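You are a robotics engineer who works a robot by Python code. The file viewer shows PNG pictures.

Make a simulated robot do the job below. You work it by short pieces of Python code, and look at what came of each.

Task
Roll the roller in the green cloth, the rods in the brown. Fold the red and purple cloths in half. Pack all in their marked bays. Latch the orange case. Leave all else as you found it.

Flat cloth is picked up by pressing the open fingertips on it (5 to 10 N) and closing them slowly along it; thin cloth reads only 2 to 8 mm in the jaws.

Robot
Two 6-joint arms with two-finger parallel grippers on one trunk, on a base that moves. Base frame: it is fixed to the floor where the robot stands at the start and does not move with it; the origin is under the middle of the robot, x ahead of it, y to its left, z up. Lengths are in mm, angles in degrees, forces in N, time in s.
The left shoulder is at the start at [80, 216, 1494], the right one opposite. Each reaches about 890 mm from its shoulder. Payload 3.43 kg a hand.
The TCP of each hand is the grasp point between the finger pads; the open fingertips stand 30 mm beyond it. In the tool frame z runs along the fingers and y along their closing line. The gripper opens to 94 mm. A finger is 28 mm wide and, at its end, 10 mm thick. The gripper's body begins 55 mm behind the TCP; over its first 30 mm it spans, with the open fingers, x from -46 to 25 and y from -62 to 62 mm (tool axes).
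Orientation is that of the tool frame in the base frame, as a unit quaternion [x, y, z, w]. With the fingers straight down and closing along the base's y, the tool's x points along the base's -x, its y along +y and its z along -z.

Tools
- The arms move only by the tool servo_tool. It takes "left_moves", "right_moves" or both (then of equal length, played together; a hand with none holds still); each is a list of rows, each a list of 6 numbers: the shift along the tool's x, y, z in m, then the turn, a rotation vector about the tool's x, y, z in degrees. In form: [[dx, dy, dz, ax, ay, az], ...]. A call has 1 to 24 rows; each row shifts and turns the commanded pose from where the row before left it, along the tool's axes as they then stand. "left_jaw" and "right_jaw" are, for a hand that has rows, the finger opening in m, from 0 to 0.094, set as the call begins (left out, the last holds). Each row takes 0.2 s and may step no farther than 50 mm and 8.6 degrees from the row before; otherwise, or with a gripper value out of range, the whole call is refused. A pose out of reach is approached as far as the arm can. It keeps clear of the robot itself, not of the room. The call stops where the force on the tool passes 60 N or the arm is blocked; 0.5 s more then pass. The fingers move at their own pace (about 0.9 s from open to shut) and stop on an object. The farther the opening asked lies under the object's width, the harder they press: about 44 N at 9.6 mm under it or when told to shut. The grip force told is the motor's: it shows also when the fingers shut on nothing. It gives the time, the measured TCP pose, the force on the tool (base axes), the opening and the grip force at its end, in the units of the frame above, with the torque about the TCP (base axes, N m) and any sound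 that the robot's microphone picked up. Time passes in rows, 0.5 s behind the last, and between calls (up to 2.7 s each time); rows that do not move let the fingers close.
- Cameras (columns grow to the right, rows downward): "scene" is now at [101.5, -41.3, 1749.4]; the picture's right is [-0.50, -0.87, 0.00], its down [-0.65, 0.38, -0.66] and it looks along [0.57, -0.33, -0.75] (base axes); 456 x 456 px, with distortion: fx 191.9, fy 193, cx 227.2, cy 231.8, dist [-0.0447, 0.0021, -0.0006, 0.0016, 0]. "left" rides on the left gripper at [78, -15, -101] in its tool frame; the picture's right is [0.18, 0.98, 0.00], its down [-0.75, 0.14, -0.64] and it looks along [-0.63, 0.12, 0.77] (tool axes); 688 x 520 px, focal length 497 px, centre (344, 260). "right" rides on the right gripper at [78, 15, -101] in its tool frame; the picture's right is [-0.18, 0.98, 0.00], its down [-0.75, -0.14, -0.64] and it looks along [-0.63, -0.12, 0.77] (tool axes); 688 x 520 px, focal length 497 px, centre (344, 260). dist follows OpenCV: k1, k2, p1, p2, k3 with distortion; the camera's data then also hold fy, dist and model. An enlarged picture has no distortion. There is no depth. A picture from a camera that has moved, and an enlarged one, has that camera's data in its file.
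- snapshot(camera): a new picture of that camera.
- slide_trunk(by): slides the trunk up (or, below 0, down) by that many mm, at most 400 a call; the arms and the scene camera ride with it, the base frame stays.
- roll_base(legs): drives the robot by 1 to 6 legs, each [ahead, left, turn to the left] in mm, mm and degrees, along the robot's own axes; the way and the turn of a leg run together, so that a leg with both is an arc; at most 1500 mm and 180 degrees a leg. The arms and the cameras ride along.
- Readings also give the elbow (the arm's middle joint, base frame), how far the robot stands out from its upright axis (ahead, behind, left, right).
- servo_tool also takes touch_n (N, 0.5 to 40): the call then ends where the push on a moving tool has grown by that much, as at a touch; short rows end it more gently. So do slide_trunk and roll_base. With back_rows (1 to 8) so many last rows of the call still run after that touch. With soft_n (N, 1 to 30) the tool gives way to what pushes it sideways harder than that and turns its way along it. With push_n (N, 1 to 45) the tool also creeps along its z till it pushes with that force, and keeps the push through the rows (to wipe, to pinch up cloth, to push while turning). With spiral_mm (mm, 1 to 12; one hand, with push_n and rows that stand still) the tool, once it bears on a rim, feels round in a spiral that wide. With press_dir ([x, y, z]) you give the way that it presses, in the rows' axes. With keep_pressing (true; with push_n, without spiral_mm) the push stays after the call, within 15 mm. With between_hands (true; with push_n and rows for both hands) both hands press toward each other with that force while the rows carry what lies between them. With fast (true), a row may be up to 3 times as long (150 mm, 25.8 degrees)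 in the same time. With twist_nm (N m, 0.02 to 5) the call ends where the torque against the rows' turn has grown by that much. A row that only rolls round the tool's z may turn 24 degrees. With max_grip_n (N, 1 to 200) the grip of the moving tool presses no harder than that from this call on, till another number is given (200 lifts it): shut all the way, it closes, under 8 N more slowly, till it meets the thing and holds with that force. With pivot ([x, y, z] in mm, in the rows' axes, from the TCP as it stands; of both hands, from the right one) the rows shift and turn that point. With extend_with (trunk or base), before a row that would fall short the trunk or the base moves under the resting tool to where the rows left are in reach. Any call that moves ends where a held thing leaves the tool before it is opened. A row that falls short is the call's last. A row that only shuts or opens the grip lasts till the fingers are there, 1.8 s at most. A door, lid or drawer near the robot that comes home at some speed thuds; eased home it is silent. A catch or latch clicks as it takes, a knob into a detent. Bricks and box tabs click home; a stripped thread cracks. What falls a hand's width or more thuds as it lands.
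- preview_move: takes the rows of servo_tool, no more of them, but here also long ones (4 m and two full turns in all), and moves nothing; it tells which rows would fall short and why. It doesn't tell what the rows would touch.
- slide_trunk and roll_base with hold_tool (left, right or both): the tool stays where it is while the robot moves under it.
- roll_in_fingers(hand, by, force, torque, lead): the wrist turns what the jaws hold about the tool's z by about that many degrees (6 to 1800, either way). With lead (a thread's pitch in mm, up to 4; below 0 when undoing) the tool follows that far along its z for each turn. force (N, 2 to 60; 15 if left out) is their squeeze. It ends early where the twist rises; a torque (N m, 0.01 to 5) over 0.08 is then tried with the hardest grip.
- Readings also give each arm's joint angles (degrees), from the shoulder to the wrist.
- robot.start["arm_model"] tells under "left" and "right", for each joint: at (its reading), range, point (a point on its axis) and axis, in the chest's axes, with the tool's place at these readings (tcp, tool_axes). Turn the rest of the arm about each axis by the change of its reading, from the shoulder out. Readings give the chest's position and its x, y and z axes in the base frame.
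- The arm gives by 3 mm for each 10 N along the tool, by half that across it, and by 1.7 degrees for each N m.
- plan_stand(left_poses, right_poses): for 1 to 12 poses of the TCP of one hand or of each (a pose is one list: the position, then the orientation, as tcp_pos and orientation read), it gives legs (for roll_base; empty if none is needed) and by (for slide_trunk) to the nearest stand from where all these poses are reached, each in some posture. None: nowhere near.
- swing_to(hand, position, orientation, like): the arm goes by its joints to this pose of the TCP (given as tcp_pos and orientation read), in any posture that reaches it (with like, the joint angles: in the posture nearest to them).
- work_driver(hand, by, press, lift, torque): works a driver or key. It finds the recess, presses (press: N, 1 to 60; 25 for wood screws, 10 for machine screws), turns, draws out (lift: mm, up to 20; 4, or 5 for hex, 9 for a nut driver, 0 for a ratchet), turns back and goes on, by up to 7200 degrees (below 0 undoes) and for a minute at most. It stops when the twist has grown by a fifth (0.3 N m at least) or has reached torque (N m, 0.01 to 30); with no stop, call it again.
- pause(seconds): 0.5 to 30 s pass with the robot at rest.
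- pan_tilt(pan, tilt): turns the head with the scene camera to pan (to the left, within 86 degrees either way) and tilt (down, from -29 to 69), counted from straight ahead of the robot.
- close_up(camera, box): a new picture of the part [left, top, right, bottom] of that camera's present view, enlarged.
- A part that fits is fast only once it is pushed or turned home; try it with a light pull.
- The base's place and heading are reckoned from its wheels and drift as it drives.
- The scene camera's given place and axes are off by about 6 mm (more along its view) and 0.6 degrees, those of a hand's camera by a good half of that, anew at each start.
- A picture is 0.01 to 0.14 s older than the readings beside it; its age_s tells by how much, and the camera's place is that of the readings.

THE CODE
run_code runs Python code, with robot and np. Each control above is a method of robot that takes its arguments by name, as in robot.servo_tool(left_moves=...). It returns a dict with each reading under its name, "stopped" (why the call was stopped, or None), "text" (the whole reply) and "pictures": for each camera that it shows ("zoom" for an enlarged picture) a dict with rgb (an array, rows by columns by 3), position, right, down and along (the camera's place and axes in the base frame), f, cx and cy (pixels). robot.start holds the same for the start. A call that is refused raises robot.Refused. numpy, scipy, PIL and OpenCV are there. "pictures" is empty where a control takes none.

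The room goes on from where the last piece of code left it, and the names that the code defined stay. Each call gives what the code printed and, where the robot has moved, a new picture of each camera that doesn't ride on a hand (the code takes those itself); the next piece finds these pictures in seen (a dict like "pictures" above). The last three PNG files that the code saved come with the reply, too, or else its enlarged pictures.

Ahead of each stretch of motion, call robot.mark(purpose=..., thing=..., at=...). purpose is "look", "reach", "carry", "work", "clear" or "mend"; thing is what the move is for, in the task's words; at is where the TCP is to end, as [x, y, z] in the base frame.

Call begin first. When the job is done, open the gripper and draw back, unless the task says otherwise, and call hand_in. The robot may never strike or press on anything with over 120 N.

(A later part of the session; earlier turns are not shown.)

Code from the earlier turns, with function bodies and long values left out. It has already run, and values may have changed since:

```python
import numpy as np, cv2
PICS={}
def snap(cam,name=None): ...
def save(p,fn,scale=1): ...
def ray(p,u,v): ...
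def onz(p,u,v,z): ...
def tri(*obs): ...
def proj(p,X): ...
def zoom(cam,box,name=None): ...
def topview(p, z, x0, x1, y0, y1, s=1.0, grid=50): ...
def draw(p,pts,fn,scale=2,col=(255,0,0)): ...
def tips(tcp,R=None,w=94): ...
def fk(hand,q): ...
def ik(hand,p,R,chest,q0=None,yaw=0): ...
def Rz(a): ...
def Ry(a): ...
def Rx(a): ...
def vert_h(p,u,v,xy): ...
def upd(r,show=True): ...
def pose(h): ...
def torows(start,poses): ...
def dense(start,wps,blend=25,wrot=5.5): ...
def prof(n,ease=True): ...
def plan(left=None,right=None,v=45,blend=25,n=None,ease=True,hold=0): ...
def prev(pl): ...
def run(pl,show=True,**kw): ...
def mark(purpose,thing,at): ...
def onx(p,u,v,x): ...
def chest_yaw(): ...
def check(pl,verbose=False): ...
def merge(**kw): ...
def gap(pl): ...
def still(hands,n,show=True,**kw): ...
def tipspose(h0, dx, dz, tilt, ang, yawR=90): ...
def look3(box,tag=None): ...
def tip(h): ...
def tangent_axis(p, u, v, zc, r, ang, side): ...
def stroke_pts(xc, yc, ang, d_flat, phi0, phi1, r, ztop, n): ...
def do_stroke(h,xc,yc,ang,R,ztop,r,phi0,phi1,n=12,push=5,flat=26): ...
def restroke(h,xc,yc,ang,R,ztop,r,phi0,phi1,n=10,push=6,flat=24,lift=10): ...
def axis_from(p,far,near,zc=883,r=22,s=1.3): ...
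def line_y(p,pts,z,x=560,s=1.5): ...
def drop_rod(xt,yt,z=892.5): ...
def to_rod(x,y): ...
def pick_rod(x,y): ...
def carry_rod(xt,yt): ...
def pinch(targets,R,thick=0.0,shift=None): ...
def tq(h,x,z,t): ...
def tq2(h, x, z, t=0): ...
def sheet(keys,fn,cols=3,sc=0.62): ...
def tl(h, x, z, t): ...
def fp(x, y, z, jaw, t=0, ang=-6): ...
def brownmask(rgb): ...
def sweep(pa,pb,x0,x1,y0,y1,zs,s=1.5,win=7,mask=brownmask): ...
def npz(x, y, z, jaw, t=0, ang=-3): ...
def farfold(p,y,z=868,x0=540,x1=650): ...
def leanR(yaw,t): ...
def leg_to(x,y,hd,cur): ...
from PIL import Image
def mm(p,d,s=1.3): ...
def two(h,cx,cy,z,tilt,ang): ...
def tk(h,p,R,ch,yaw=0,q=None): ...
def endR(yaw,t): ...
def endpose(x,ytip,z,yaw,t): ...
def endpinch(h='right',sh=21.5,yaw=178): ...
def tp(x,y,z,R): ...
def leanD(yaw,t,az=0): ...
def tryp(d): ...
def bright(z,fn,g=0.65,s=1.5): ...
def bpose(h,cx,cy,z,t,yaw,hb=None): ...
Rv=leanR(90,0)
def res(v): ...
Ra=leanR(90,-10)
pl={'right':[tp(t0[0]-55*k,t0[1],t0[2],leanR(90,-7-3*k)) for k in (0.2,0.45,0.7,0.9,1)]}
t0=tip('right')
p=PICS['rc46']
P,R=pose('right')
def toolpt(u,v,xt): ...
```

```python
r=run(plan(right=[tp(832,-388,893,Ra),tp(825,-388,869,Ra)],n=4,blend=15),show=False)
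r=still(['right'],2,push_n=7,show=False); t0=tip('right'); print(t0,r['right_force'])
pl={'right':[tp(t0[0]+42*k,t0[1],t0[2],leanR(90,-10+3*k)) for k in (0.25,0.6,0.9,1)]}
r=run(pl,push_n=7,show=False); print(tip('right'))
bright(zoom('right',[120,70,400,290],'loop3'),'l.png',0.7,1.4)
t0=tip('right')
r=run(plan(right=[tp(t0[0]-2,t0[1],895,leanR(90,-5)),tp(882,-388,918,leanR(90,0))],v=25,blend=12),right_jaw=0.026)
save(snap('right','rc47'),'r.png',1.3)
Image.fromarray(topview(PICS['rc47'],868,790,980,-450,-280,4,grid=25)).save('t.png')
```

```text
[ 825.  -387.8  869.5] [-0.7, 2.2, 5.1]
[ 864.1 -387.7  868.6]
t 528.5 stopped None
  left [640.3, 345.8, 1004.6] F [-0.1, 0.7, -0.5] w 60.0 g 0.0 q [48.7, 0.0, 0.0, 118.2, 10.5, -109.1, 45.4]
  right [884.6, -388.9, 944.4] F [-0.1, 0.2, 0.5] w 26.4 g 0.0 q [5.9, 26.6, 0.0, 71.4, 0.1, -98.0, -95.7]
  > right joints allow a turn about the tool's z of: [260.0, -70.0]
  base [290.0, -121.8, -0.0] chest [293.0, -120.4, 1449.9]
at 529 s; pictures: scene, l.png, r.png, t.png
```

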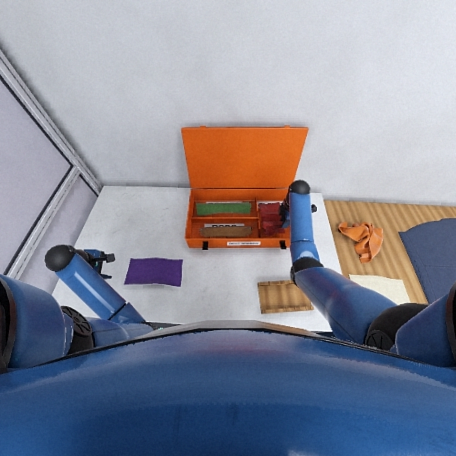

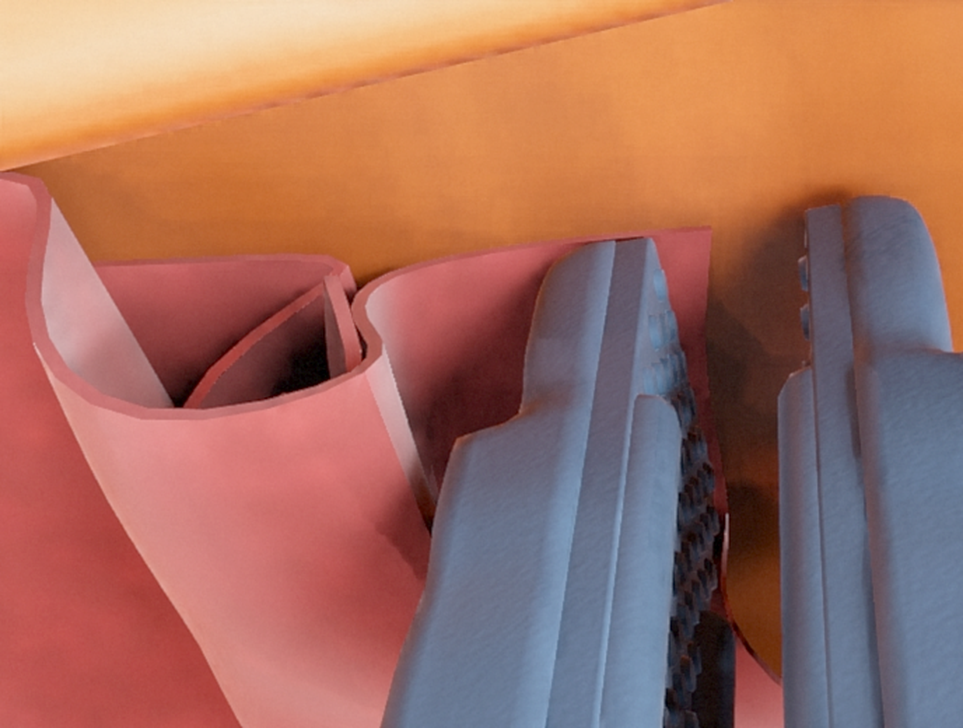

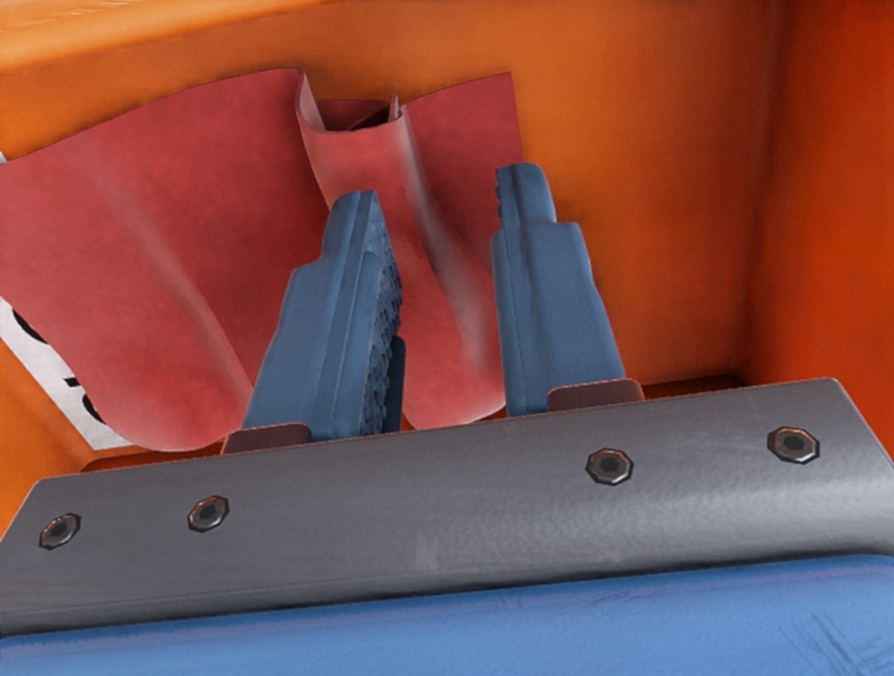

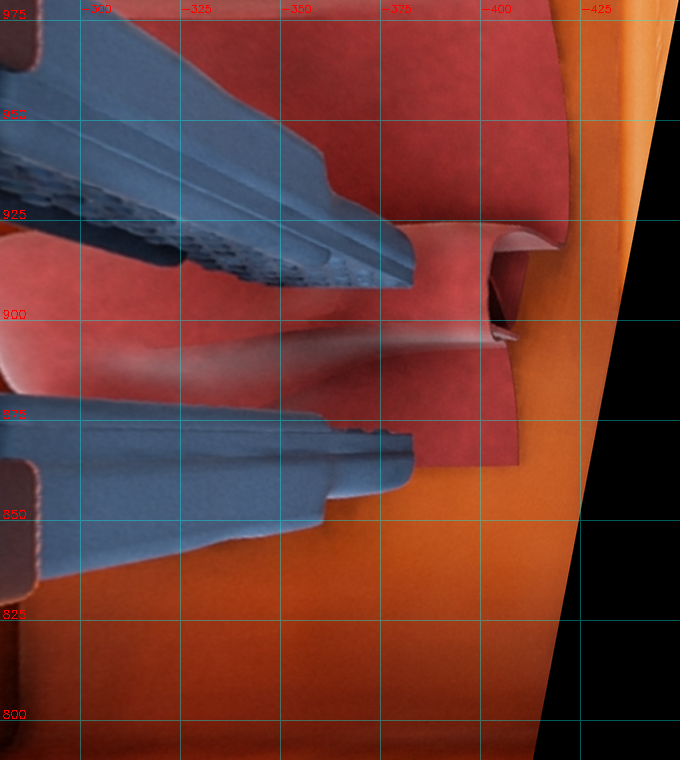

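```python
import inspect
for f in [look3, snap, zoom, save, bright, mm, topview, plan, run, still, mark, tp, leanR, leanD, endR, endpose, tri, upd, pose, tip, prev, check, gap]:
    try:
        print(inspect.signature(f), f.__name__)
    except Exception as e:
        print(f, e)
print(pose('right'), tip('right'))
look3([250,195,295,240],'a')
```

```text
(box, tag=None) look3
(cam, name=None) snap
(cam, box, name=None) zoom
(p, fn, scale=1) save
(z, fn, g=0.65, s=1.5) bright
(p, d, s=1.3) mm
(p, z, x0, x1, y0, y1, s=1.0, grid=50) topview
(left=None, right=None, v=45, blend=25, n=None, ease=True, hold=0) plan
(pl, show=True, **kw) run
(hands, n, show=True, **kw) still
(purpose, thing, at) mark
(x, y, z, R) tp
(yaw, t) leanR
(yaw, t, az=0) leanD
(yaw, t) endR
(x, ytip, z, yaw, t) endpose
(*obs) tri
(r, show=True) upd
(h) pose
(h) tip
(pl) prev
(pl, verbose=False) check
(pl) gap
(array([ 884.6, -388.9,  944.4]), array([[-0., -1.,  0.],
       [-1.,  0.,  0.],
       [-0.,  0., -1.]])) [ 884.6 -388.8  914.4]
at 529 s; pictures: r.png, l.png, z.png
```

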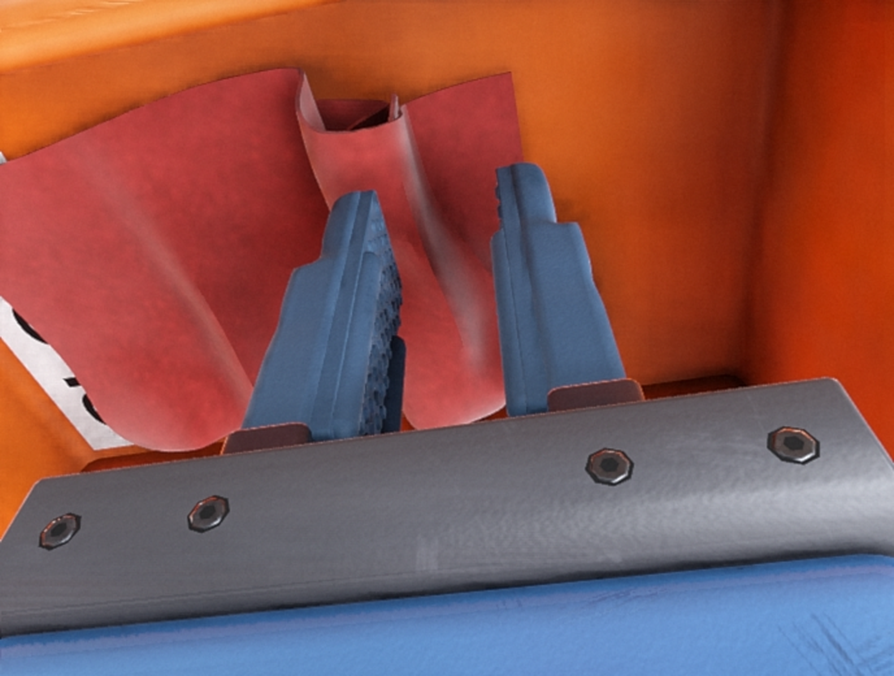

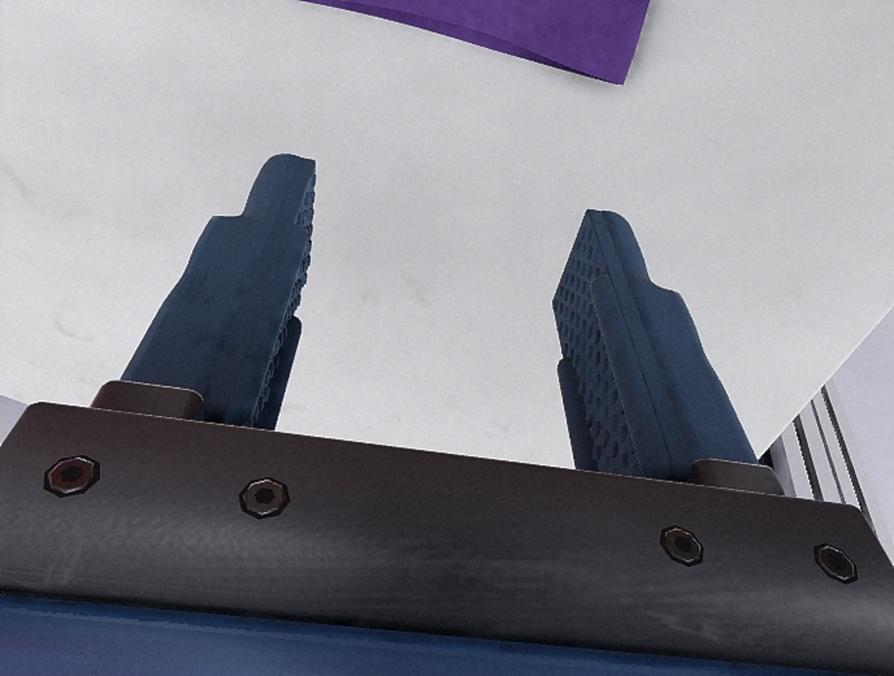

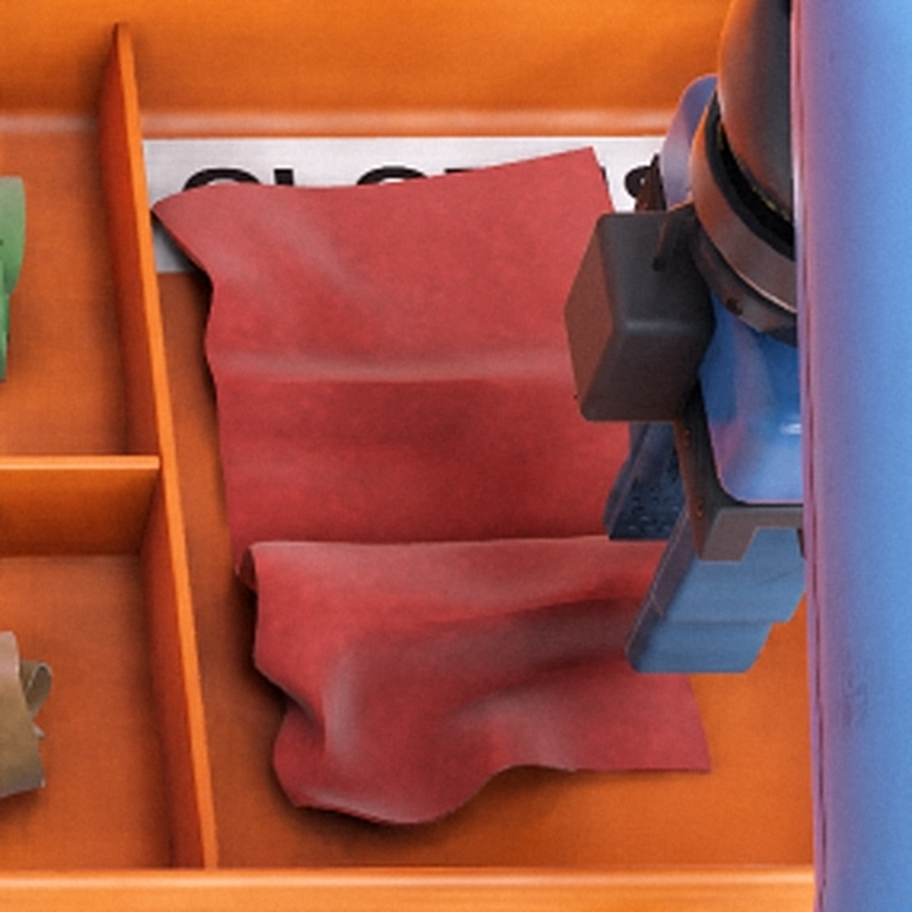

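```python
z=zoom('right',[200,20,420,186],'zr')
bright(z,'zr.png',0.6,1.3)
print(z['rgb'].shape, z['f'], z['position'])
z2=zoom('right',[215,40,325,123],'zr2')
bright(z2,'zr2.png',0.55,1.3)
print(z2['rgb'].shape)
```

```text
(520, 688, 3) 1553.2 [ 869.8 -468.  1045.5]
(520, 688, 3)
at 529 s; pictures: zr.png, zr2.png
```

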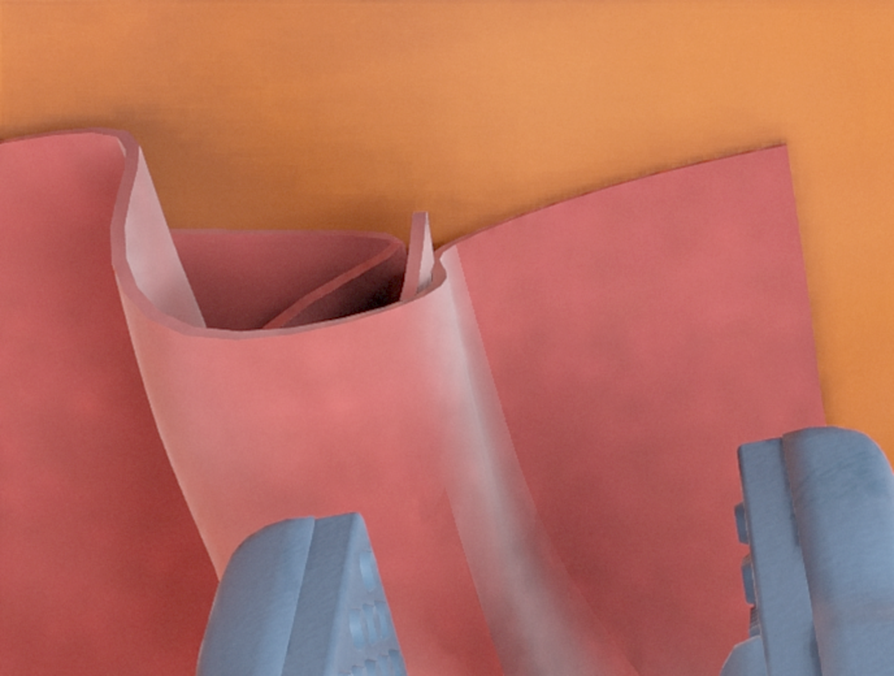

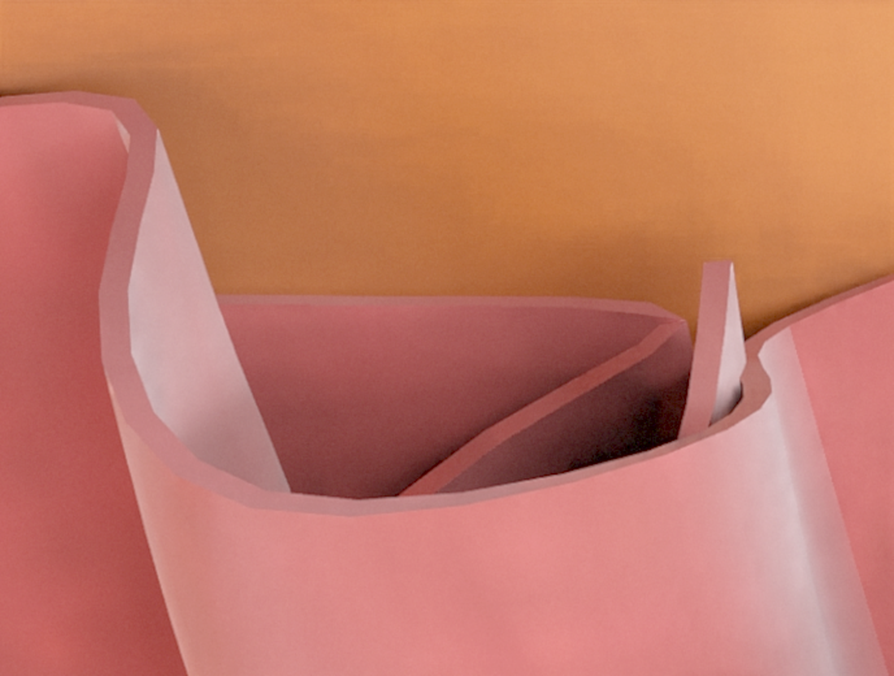

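```python
p=PICS['zr']
print(mm(p,{'top corner':(786,145,865.5),'top front leg base':(450,248,867),'bot corner':(420,212,866),'bot front fold':(398,238,867),'bot edge':(200,230,865.5),'top back base':(115,130,867),'top back up z885':(118,260,885),'top loop top z887':(230,335,887),'loop front z880':(440,285,880),'bot backleg z878':(270,325,878),'top hem 2':(825,420,865.5)},s=1.3))
z=zoom('scene',[255,216,290,240],'zs'); bright(z,'zs.png',0.7,2.0); print(z['rgb'].shape)
z=zoom('scene',[250,195,295,240],'zs2')
im=topview(z,868,780,1080,-460,-260,s=3.0,grid=50)
print(type(im))
```

```text
{'top corner': [863.4, -408.6, 865.5], 'top front leg base': [893.8, -405.9, 867.0], 'bot corner': [895.7, -409.1, 866.0], 'bot front fold': [898.1, -407.6, 867.0], 'bot edge': [915.4, -411.1, 865.5], 'top back base': [919.5, -421.1, 867.0], 'top back up z885': [917.6, -416.2, 885.0], 'top loop top z887': [910.2, -409.3, 887.0], 'loop front z880': [893.5, -407.6, 880.0], 'bot backleg z878': [908.9, -406.2, 878.0], 'top hem 2': [862.9, -382.8, 865.5]}
(456, 456, 3)
<class 'numpy.ndarray'>
at 529 s; pictures: zs.png
```

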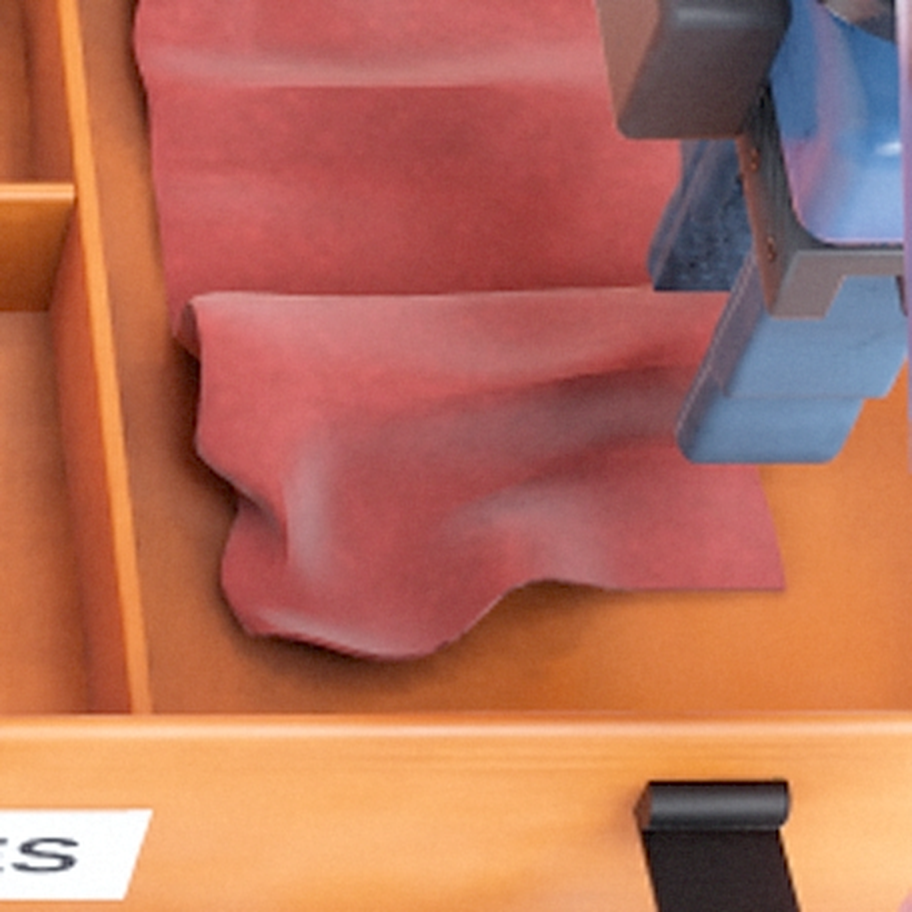

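```python
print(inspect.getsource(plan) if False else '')
yw=115; d=np.array([np.cos(np.radians(25)),np.sin(np.radians(25))])
N=np.array([938.,-400.]); C=N+43*d
Rk=leanD(yw,0.3,25)
print(Rk.round(3), C)
pl=plan(right=[tp(930,-386,912,leanR(103,0)),tp(C[0]-3,C[1],900,Rk),tp(C[0],C[1],872,Rk)],v=35,blend=15)
print(check(pl)); prev(pl)
```

```text
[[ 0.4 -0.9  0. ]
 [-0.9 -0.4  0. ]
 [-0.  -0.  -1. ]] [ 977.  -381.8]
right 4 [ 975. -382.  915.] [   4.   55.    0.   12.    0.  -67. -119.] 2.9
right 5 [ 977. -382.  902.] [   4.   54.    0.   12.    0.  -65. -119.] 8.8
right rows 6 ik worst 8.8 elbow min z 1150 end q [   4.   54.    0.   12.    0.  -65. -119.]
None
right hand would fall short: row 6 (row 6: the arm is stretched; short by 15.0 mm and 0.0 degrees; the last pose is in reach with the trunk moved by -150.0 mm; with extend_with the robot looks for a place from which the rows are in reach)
at 529 s; pictures: scene
```

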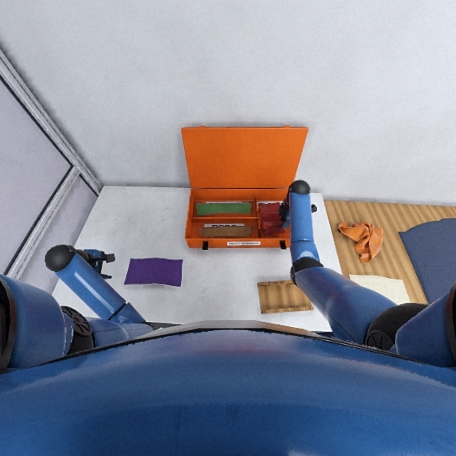

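```python
for t in (8,11):
    Rk=leanD(110,t,20)
    print(Rk[:,2].round(3))
    pl=plan(right=[tp(935,-394,908,Rk),tp(943,-398,890,Rk),tp(943,-398,868,Rk),tp(1010,-374,868,Rk)],v=35,blend=5)
    check(pl); prev(pl)
```

```text
[ 0.1  0.  -1. ]
right 6 [ 993. -380.  898.] [   5.   54.    0.   12.    4.  -58. -117.] 5.5
right 7 [1006. -375.  898.] [   5.   54.    0.   12.    4.  -57. -116.] 14.0
right rows 8 ik worst 14.0 elbow min z 1145 end q [   5.   54.    0.   12.    4.  -57. -116.]
right hand would fall short: row 7, 8 (row 7: the arm is stretched; short by 7.0 mm and 0.0 degrees; the last pose is in reach with the trunk moved by -50.0 mm; with extend_with the robot looks for a place from which the rows are in reach)
[ 0.2  0.1 -1. ]
right 8 [1005. -376.  897.] [   5.   53.    0.   12.    6.  -55. -118.] 7.5
right rows 9 ik worst 7.5 elbow min z 1143 end q [   5.   53.    0.   12.    6.  -55. -118.]
right hand would fall short: row 9 (row 9: the arm is stretched; short by 10.0 mm and 0.0 degrees; the last pose is in reach with the trunk moved by -150.0 mm; with extend_with the robot looks for a place from which the rows are in reach)
at 529 s; pictures: scene
```

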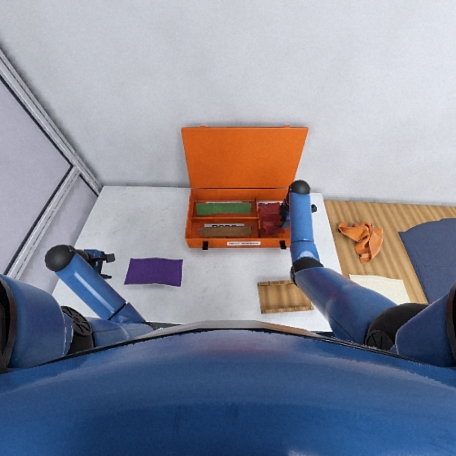

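```python
Rk=leanD(110,17,20)
pl=plan(right=[tp(935,-394,908,Rk),tp(946,-398,890,Rk),tp(946,-398,868,Rk),tp(1012,-374,868,Rk)],v=35,blend=5)
prev(pl)
mark('mend','red cloth',list(tp(946,-398,871,Rk)[0]))
pl=plan(right=[tp(936,-394,910,Rk),tp(946,-398,893,Rk),tp(946,-398,872,Rk)],v=25,blend=10)
r=run(pl,right_jaw=0.0)
pd=list(pose('right')[1].T@np.array([0,0,-1.]))
r=still('right',3,push_n=8,press_dir=pd) if False else None
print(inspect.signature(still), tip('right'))
look3([250,195,295,240],'a')
```

```text
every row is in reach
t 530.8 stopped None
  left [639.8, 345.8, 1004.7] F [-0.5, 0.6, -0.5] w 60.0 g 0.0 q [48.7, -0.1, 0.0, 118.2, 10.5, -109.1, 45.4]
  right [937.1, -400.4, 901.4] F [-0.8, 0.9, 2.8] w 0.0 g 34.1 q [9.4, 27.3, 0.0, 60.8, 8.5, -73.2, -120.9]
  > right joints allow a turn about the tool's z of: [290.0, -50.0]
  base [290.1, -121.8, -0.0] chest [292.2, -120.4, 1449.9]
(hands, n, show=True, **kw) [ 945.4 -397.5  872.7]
at 531 s; pictures: scene, r.png, l.png, z.png
```

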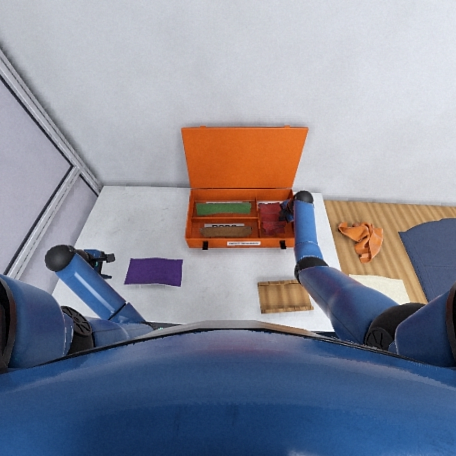

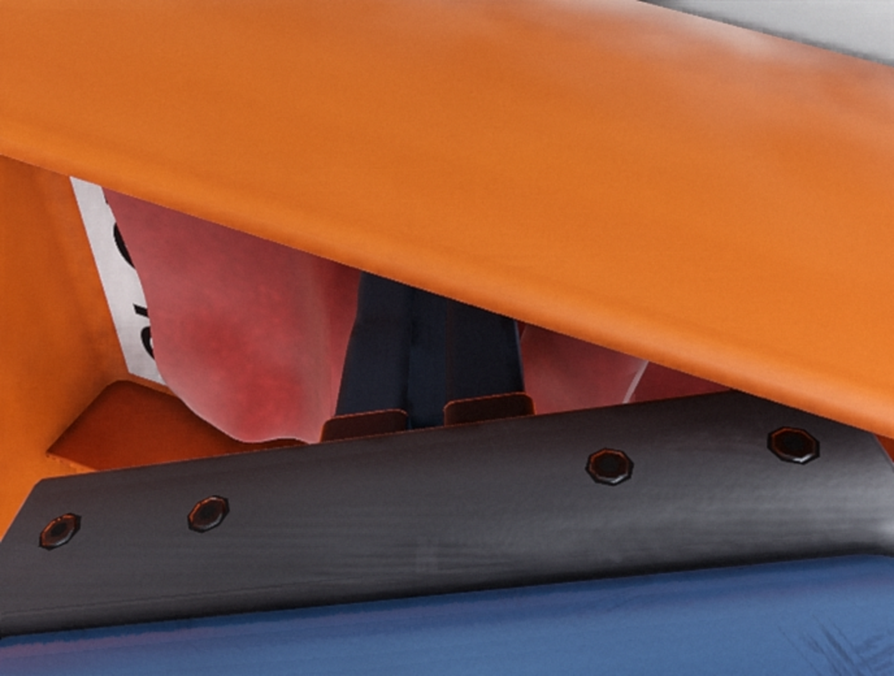

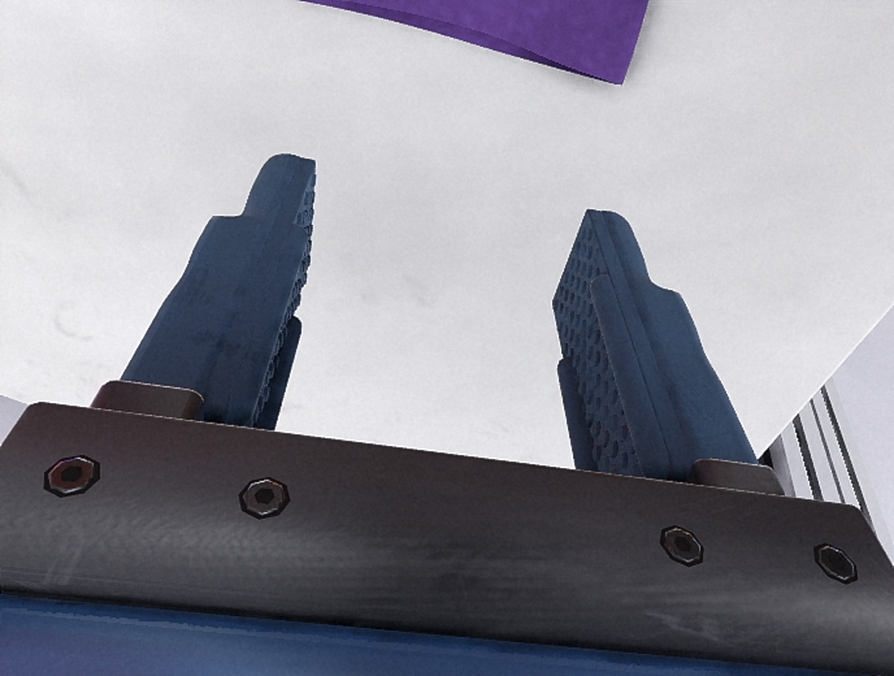

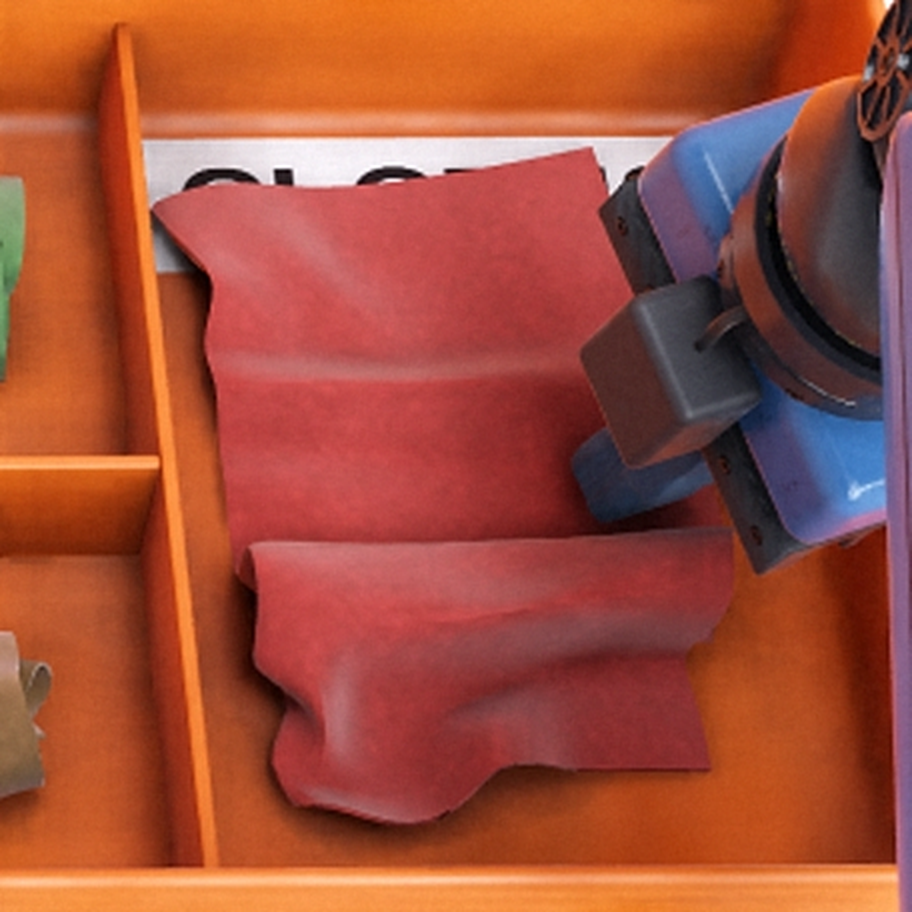

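```python
pd=[float(v) for v in pose('right')[1].T@np.array([0,0,-1.])]
t0=tip('right')
mark('mend','red cloth',list(tp(990,-380,869,Rk)[0]))
r=still('right',2,push_n=8,press_dir=pd)
t0=tip('right'); print(t0)
pl=plan(right=[tp(t0[0]+45,t0[1]+17,t0[2],pose('right')[1])],v=9,ease=False)
r=run(pl,push_n=8,press_dir=pd)
print(tip('right'))
look3([250,195,295,240],'a')
```

```text
Traceback (most recent call last):
  File "code250", line 4, in <module>
    r=still('right',2,push_n=8,press_dir=pd)
  File "code22", line 4, in still
    return upd(robot.servo_tool(**{h+'_moves':[Z6]*n for h in hands},**kw),show)
               ~~~~~~~~~~~~~~~~^^^^^^^^^^^^^^^^^^^^^^^^^^^^^^^^^^^^^^^^^^^
Refused: give rows for one hand, or as many for the one as for the other
at 531 s; pictures: none, as the robot has not moved
```

```python
r=still(['right'],2,push_n=8,press_dir=pd)
t0=tip('right'); print(t0)
pl=plan(right=[tp(t0[0]+45,t0[1]+17,t0[2],pose('right')[1])],v=9,ease=False)
r=run(pl,push_n=8,press_dir=pd)
print(tip('right'))
look3([250,195,295,240],'a')
```

```text
t 531.5 stopped None
  left [639.6, 345.9, 1004.7] F [-0.6, 0.6, -0.5] w 60.0 g 0.0 q [48.7, -0.1, 0.0, 118.1, 10.5, -109.1, 45.4]
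  right [937.2, -400.5, 899.1] F [-0.7, -0.1, 5.3] w 0.0 g 33.9 q [9.4, 27.4, 0.0, 60.1, 8.5, -72.7, -120.9]
  > right joints allow a turn about the tool's z of: [290.0, -50.0]
  base [290.1, -121.8, -0.1] chest [292.0, -120.3, 1449.9]
[ 945.5 -397.6  870.4]
t 533.2 stopped None
  left [639.4, 346.1, 1004.6] F [0.2, 0.5, -1.3] w 60.0 g 0.0 q [48.7, -0.1, 0.0, 118.2, 10.5, -109.1, 45.4]
  right [981.8, -383.3, 899.0] F [-2.7, 0.1, 5.8] w 0.0 g 33.8 q [6.9, 37.9, 0.0, 42.1, 8.1, -65.0, -119.4]
  > right joints allow a turn about the tool's z of: [290.0, -50.0]
  base [290.1, -121.7, -0.0] chest [291.6, -120.0, 1449.9]
[ 990.  -380.4  870.3]
at 533 s; pictures: scene, r.png, l.png, z.png
```

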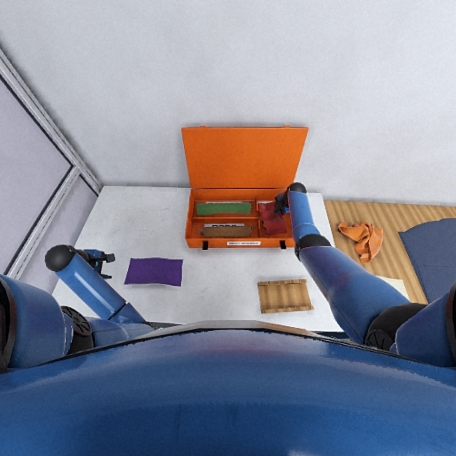

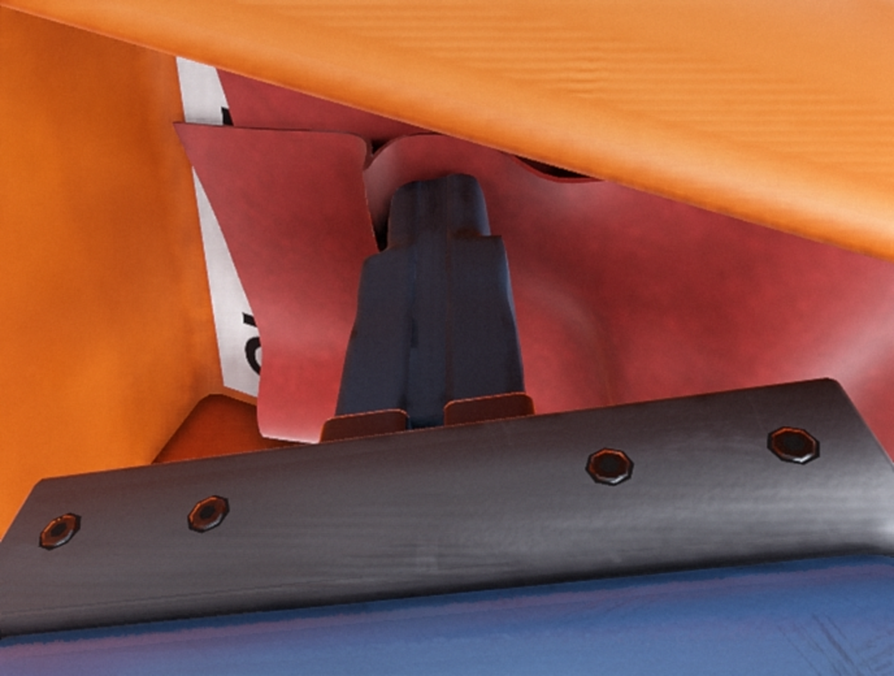

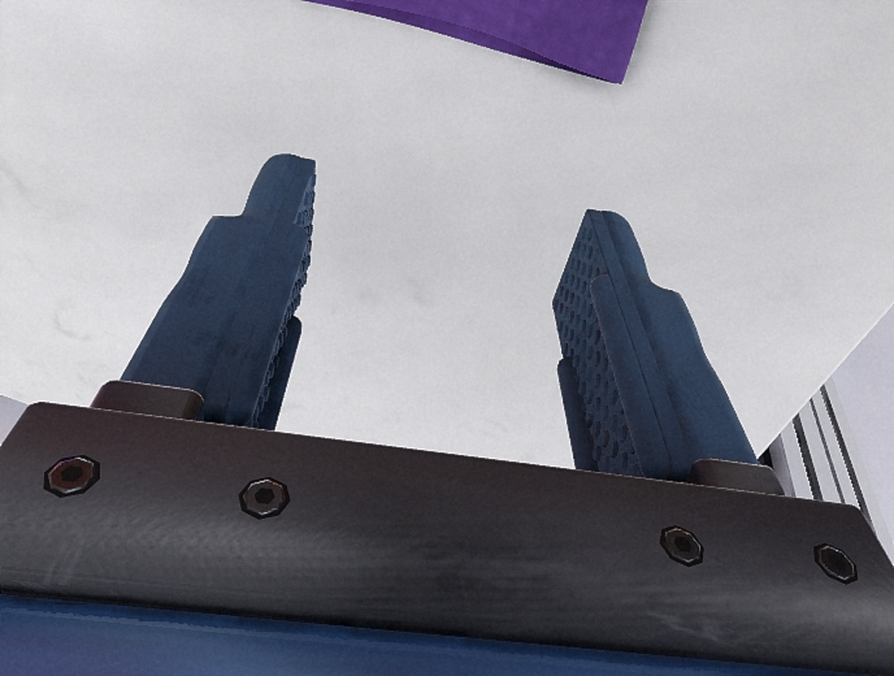

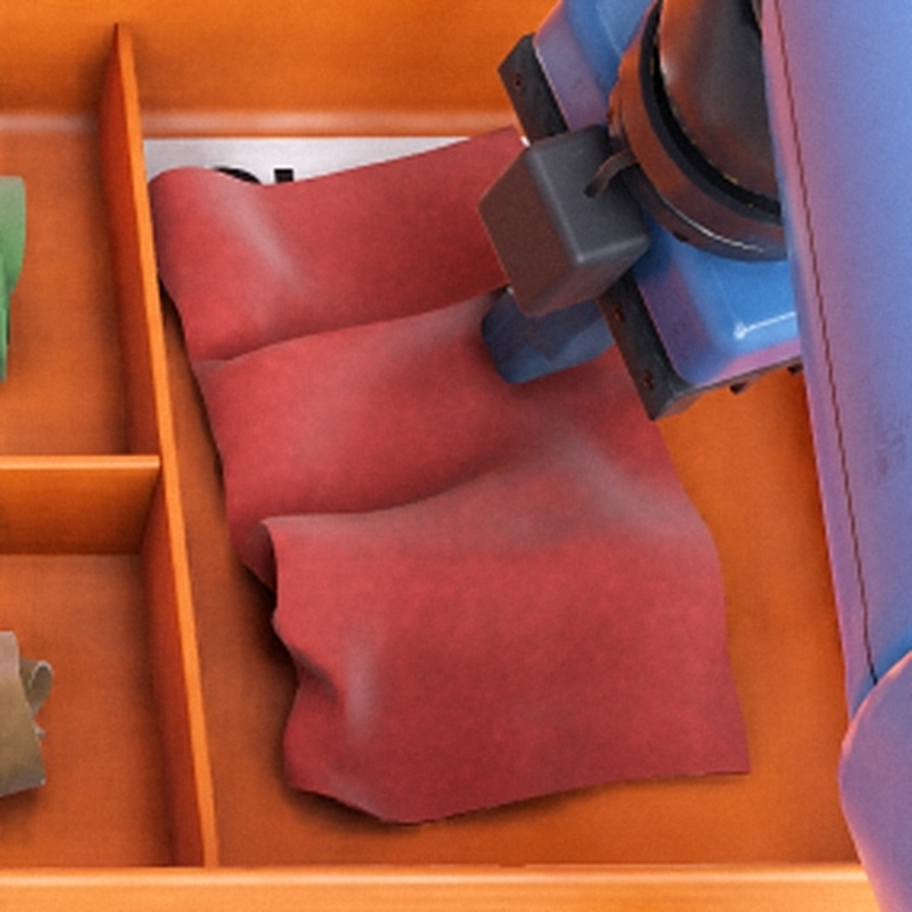

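```python
t0=tip('right'); Rk=pose('right')[1]
mark('mend','red cloth',list(tp(872,-396,905,Rv)[0]))
pl=plan(right=[tp(t0[0]-4,t0[1]-1,900,Rk),tp(940,-388,918,leanD(100,9,20)),tp(874,-394,908,Rv)],v=35,blend=15)
prev(pl)
r=run(pl)
look3([250,195,295,240],'a')
```

```text
every row is in reach
t 534.9 stopped None
  left [639.9, 345.8, 1004.7] F [-0.3, 0.2, -1.9] w 60.0 g 0.1 q [48.7, -0.1, 0.0, 118.2, 10.5, -109.1, 45.4]
  right [874.2, -394.0, 934.8] F [1.5, 1.0, 1.4] w 0.0 g 34.1 q [6.6, 24.6, 0.0, 72.7, 0.1, -97.1, -96.6]
  > right joints allow a turn about the tool's z of: [260.0, -70.0]
  base [290.1, -121.8, -0.0] chest [292.5, -120.5, 1449.9]
at 535 s; pictures: scene, r.png, l.png, z.png
```

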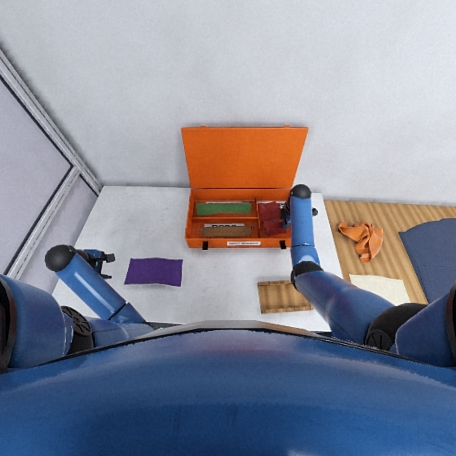

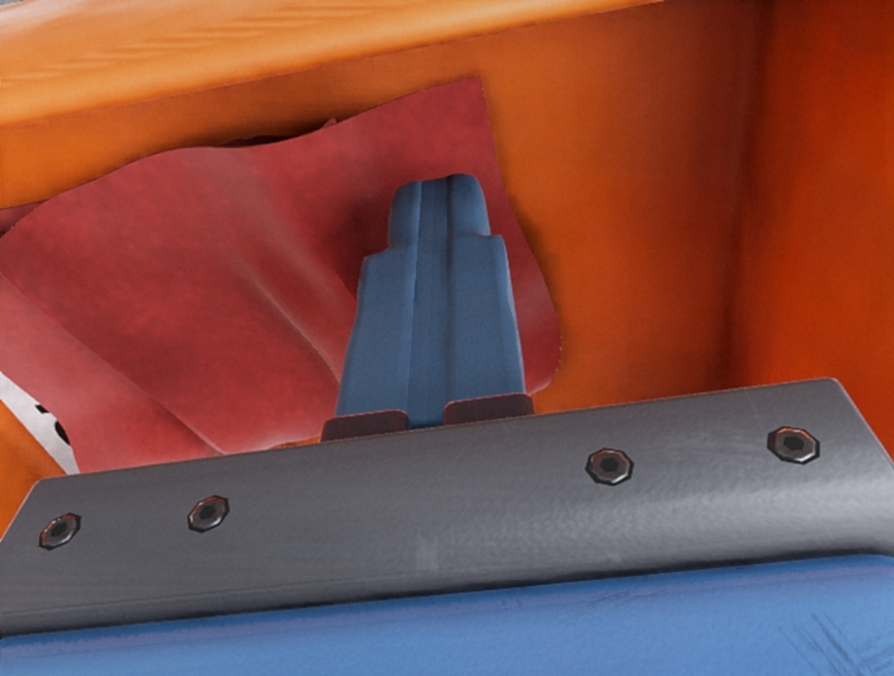

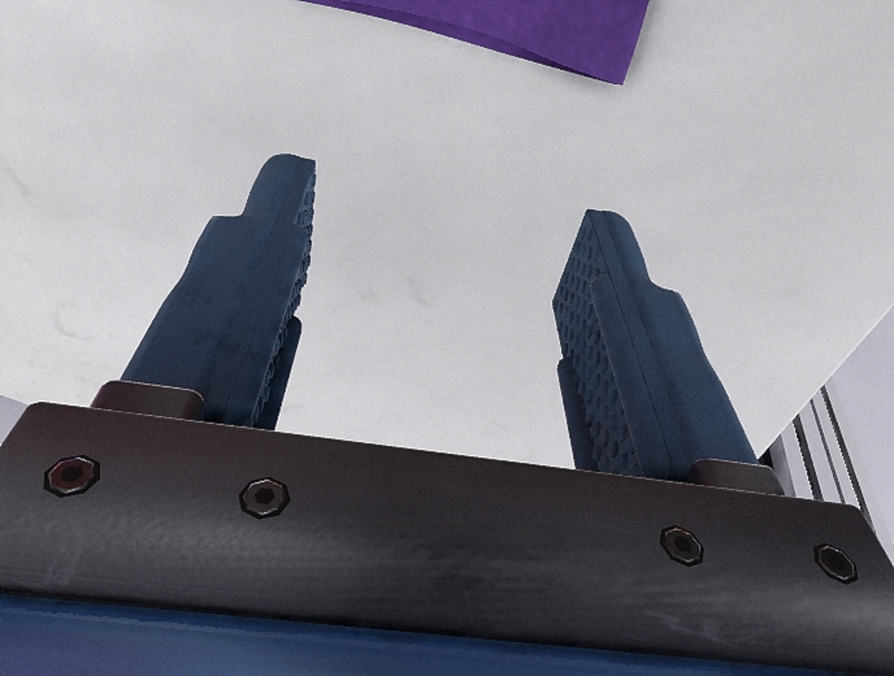

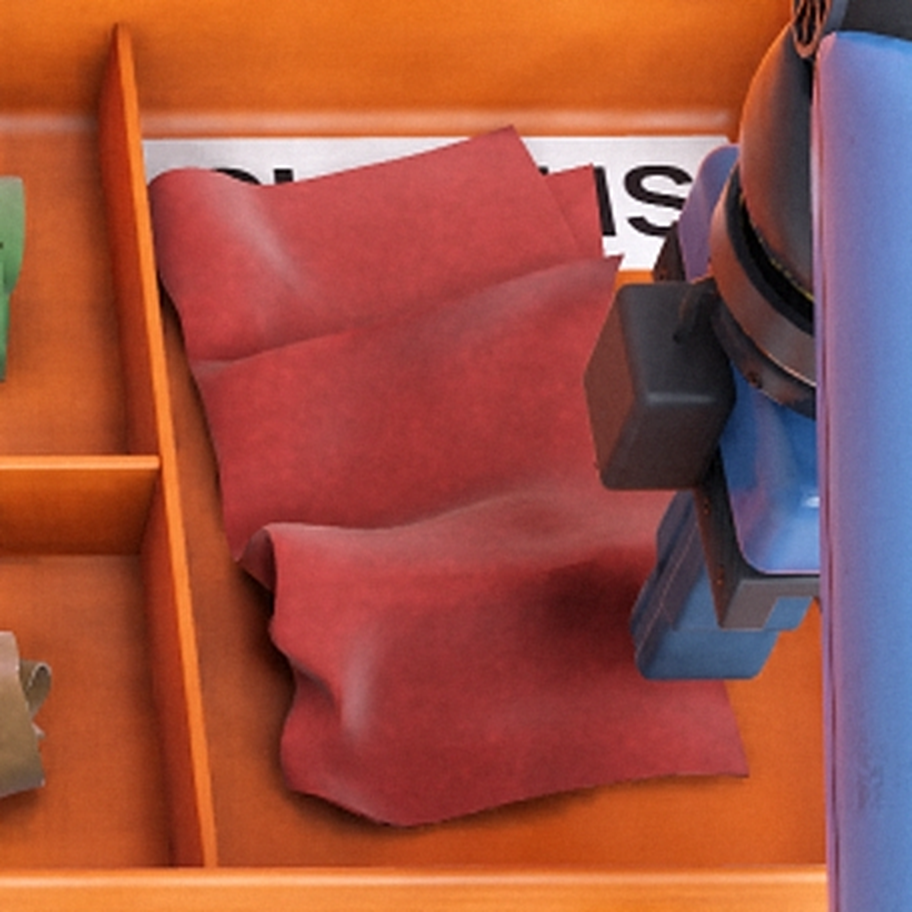

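```python
z=zoom('right',[130,30,400,234],'zr'); bright(z,'zr.png',0.55,1.3)
p=PICS['zr']
pr=snap('right','r1')
print(mm(pr,{'top corner':(480,75,866),'bot corner':(333,120,866),'edge a':(330,128,876),'edge b':(240,147,885),'edge c':(175,149,878),'edge d':(20,215,867),'hem2':(507,195,867),'hem3':(560,310,880)},s=1.3))
zs=zoom('scene',[250,195,295,240],'zs')
print(mm(zs,{'top corner':(748,776,866),'hem mid':(410,826,880),'crease end':(290,785,872),'top far':(513,126,872),'bot far':(593,166,865.5),'far crease':(150,182,880)},s=2))
```

```text
{'top corner': [861.9, -417.8, 866.0], 'bot corner': [902.4, -413.4, 866.0], 'edge a': [901.2, -415.0, 876.0], 'edge b': [921.9, -417.7, 885.0], 'edge c': [941.5, -417.7, 878.0], 'edge d': [1001.5, -403.1, 867.0], 'hem2': [859.3, -383.4, 867.0], 'hem3': [848.4, -349.2, 880.0]}
{'top corner': [858.2, -417.4, 866.0], 'hem mid': [836.6, -329.1, 880.0], 'crease end': [852.4, -303.2, 872.0], 'top far': [1056.7, -383.4, 872.0], 'bot far': [1048.1, -405.4, 865.5], 'far crease': [1031.4, -282.2, 880.0]}
at 535 s; pictures: zr.png
```

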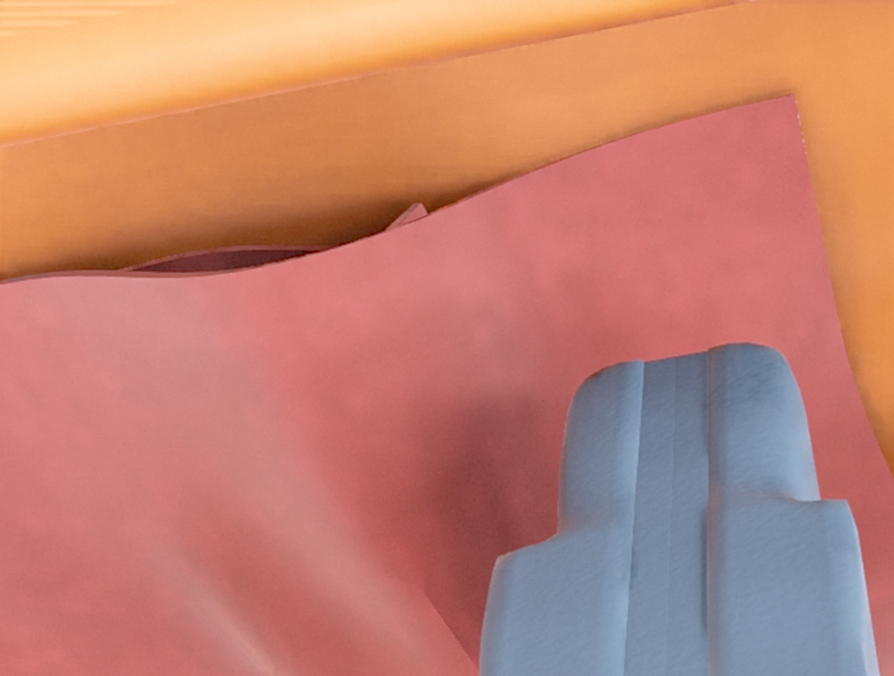

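```python
Rk=leanR(100,0)
mark('mend','red cloth',list(tp(851,-360,866,Rv)[0]))
pl=plan(right=[tp(871,-402,885,Rk),tp(871,-402,868,Rk)],v=20,blend=8)
r=run(pl,False)
r=still(['right'],2,push_n=8)
t0=tip('right'); print(t0)
pl=plan(right=[tp(853,-374,t0[2],leanR(93,0)),tp(850,-360,t0[2],Rv)],v=10,ease=False,blend=8)
r=run(pl,push_n=8)
print(tip('right'))
look3([250,195,295,240],'a')
```

```text
t 537.0 stopped None
  left [639.4, 346.0, 1004.8] F [-0.2, 0.2, -1.9] w 60.0 g 0.1 q [48.7, -0.1, 0.0, 118.1, 10.5, -109.1, 45.4]
  right [871.1, -402.3, 896.9] F [0.7, 0.7, 4.5] w 0.0 g 33.7 q [7.6, 24.9, 0.0, 65.4, 0.1, -90.3, -107.5]
  > right joints allow a turn about the tool's z of: [280.0, -60.0]
  base [290.1, -121.8, -0.1] chest [291.6, -120.1, 1450.0]
[ 871.1 -402.3  866.9]
t 538.5 stopped None
  left [639.4, 345.5, 1004.8] F [-0.3, 0.4, -1.9] w 60.0 g 0.2 q [48.7, -0.1, 0.0, 118.1, 10.5, -109.1, 45.4]
  right [850.9, -362.5, 896.7] F [1.3, -5.1, 7.5] w 0.0 g 34.1 q [3.0, 20.3, 0.0, 72.5, -0.2, -92.7, -93.4]
  > right joints allow a turn about the tool's z of: [260.0, -80.0]
  base [290.0, -121.8, -0.1] chest [291.6, -120.8, 1449.9]
[ 850.9 -362.6  866.7]
at 539 s; pictures: scene, r.png, l.png, z.png
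```

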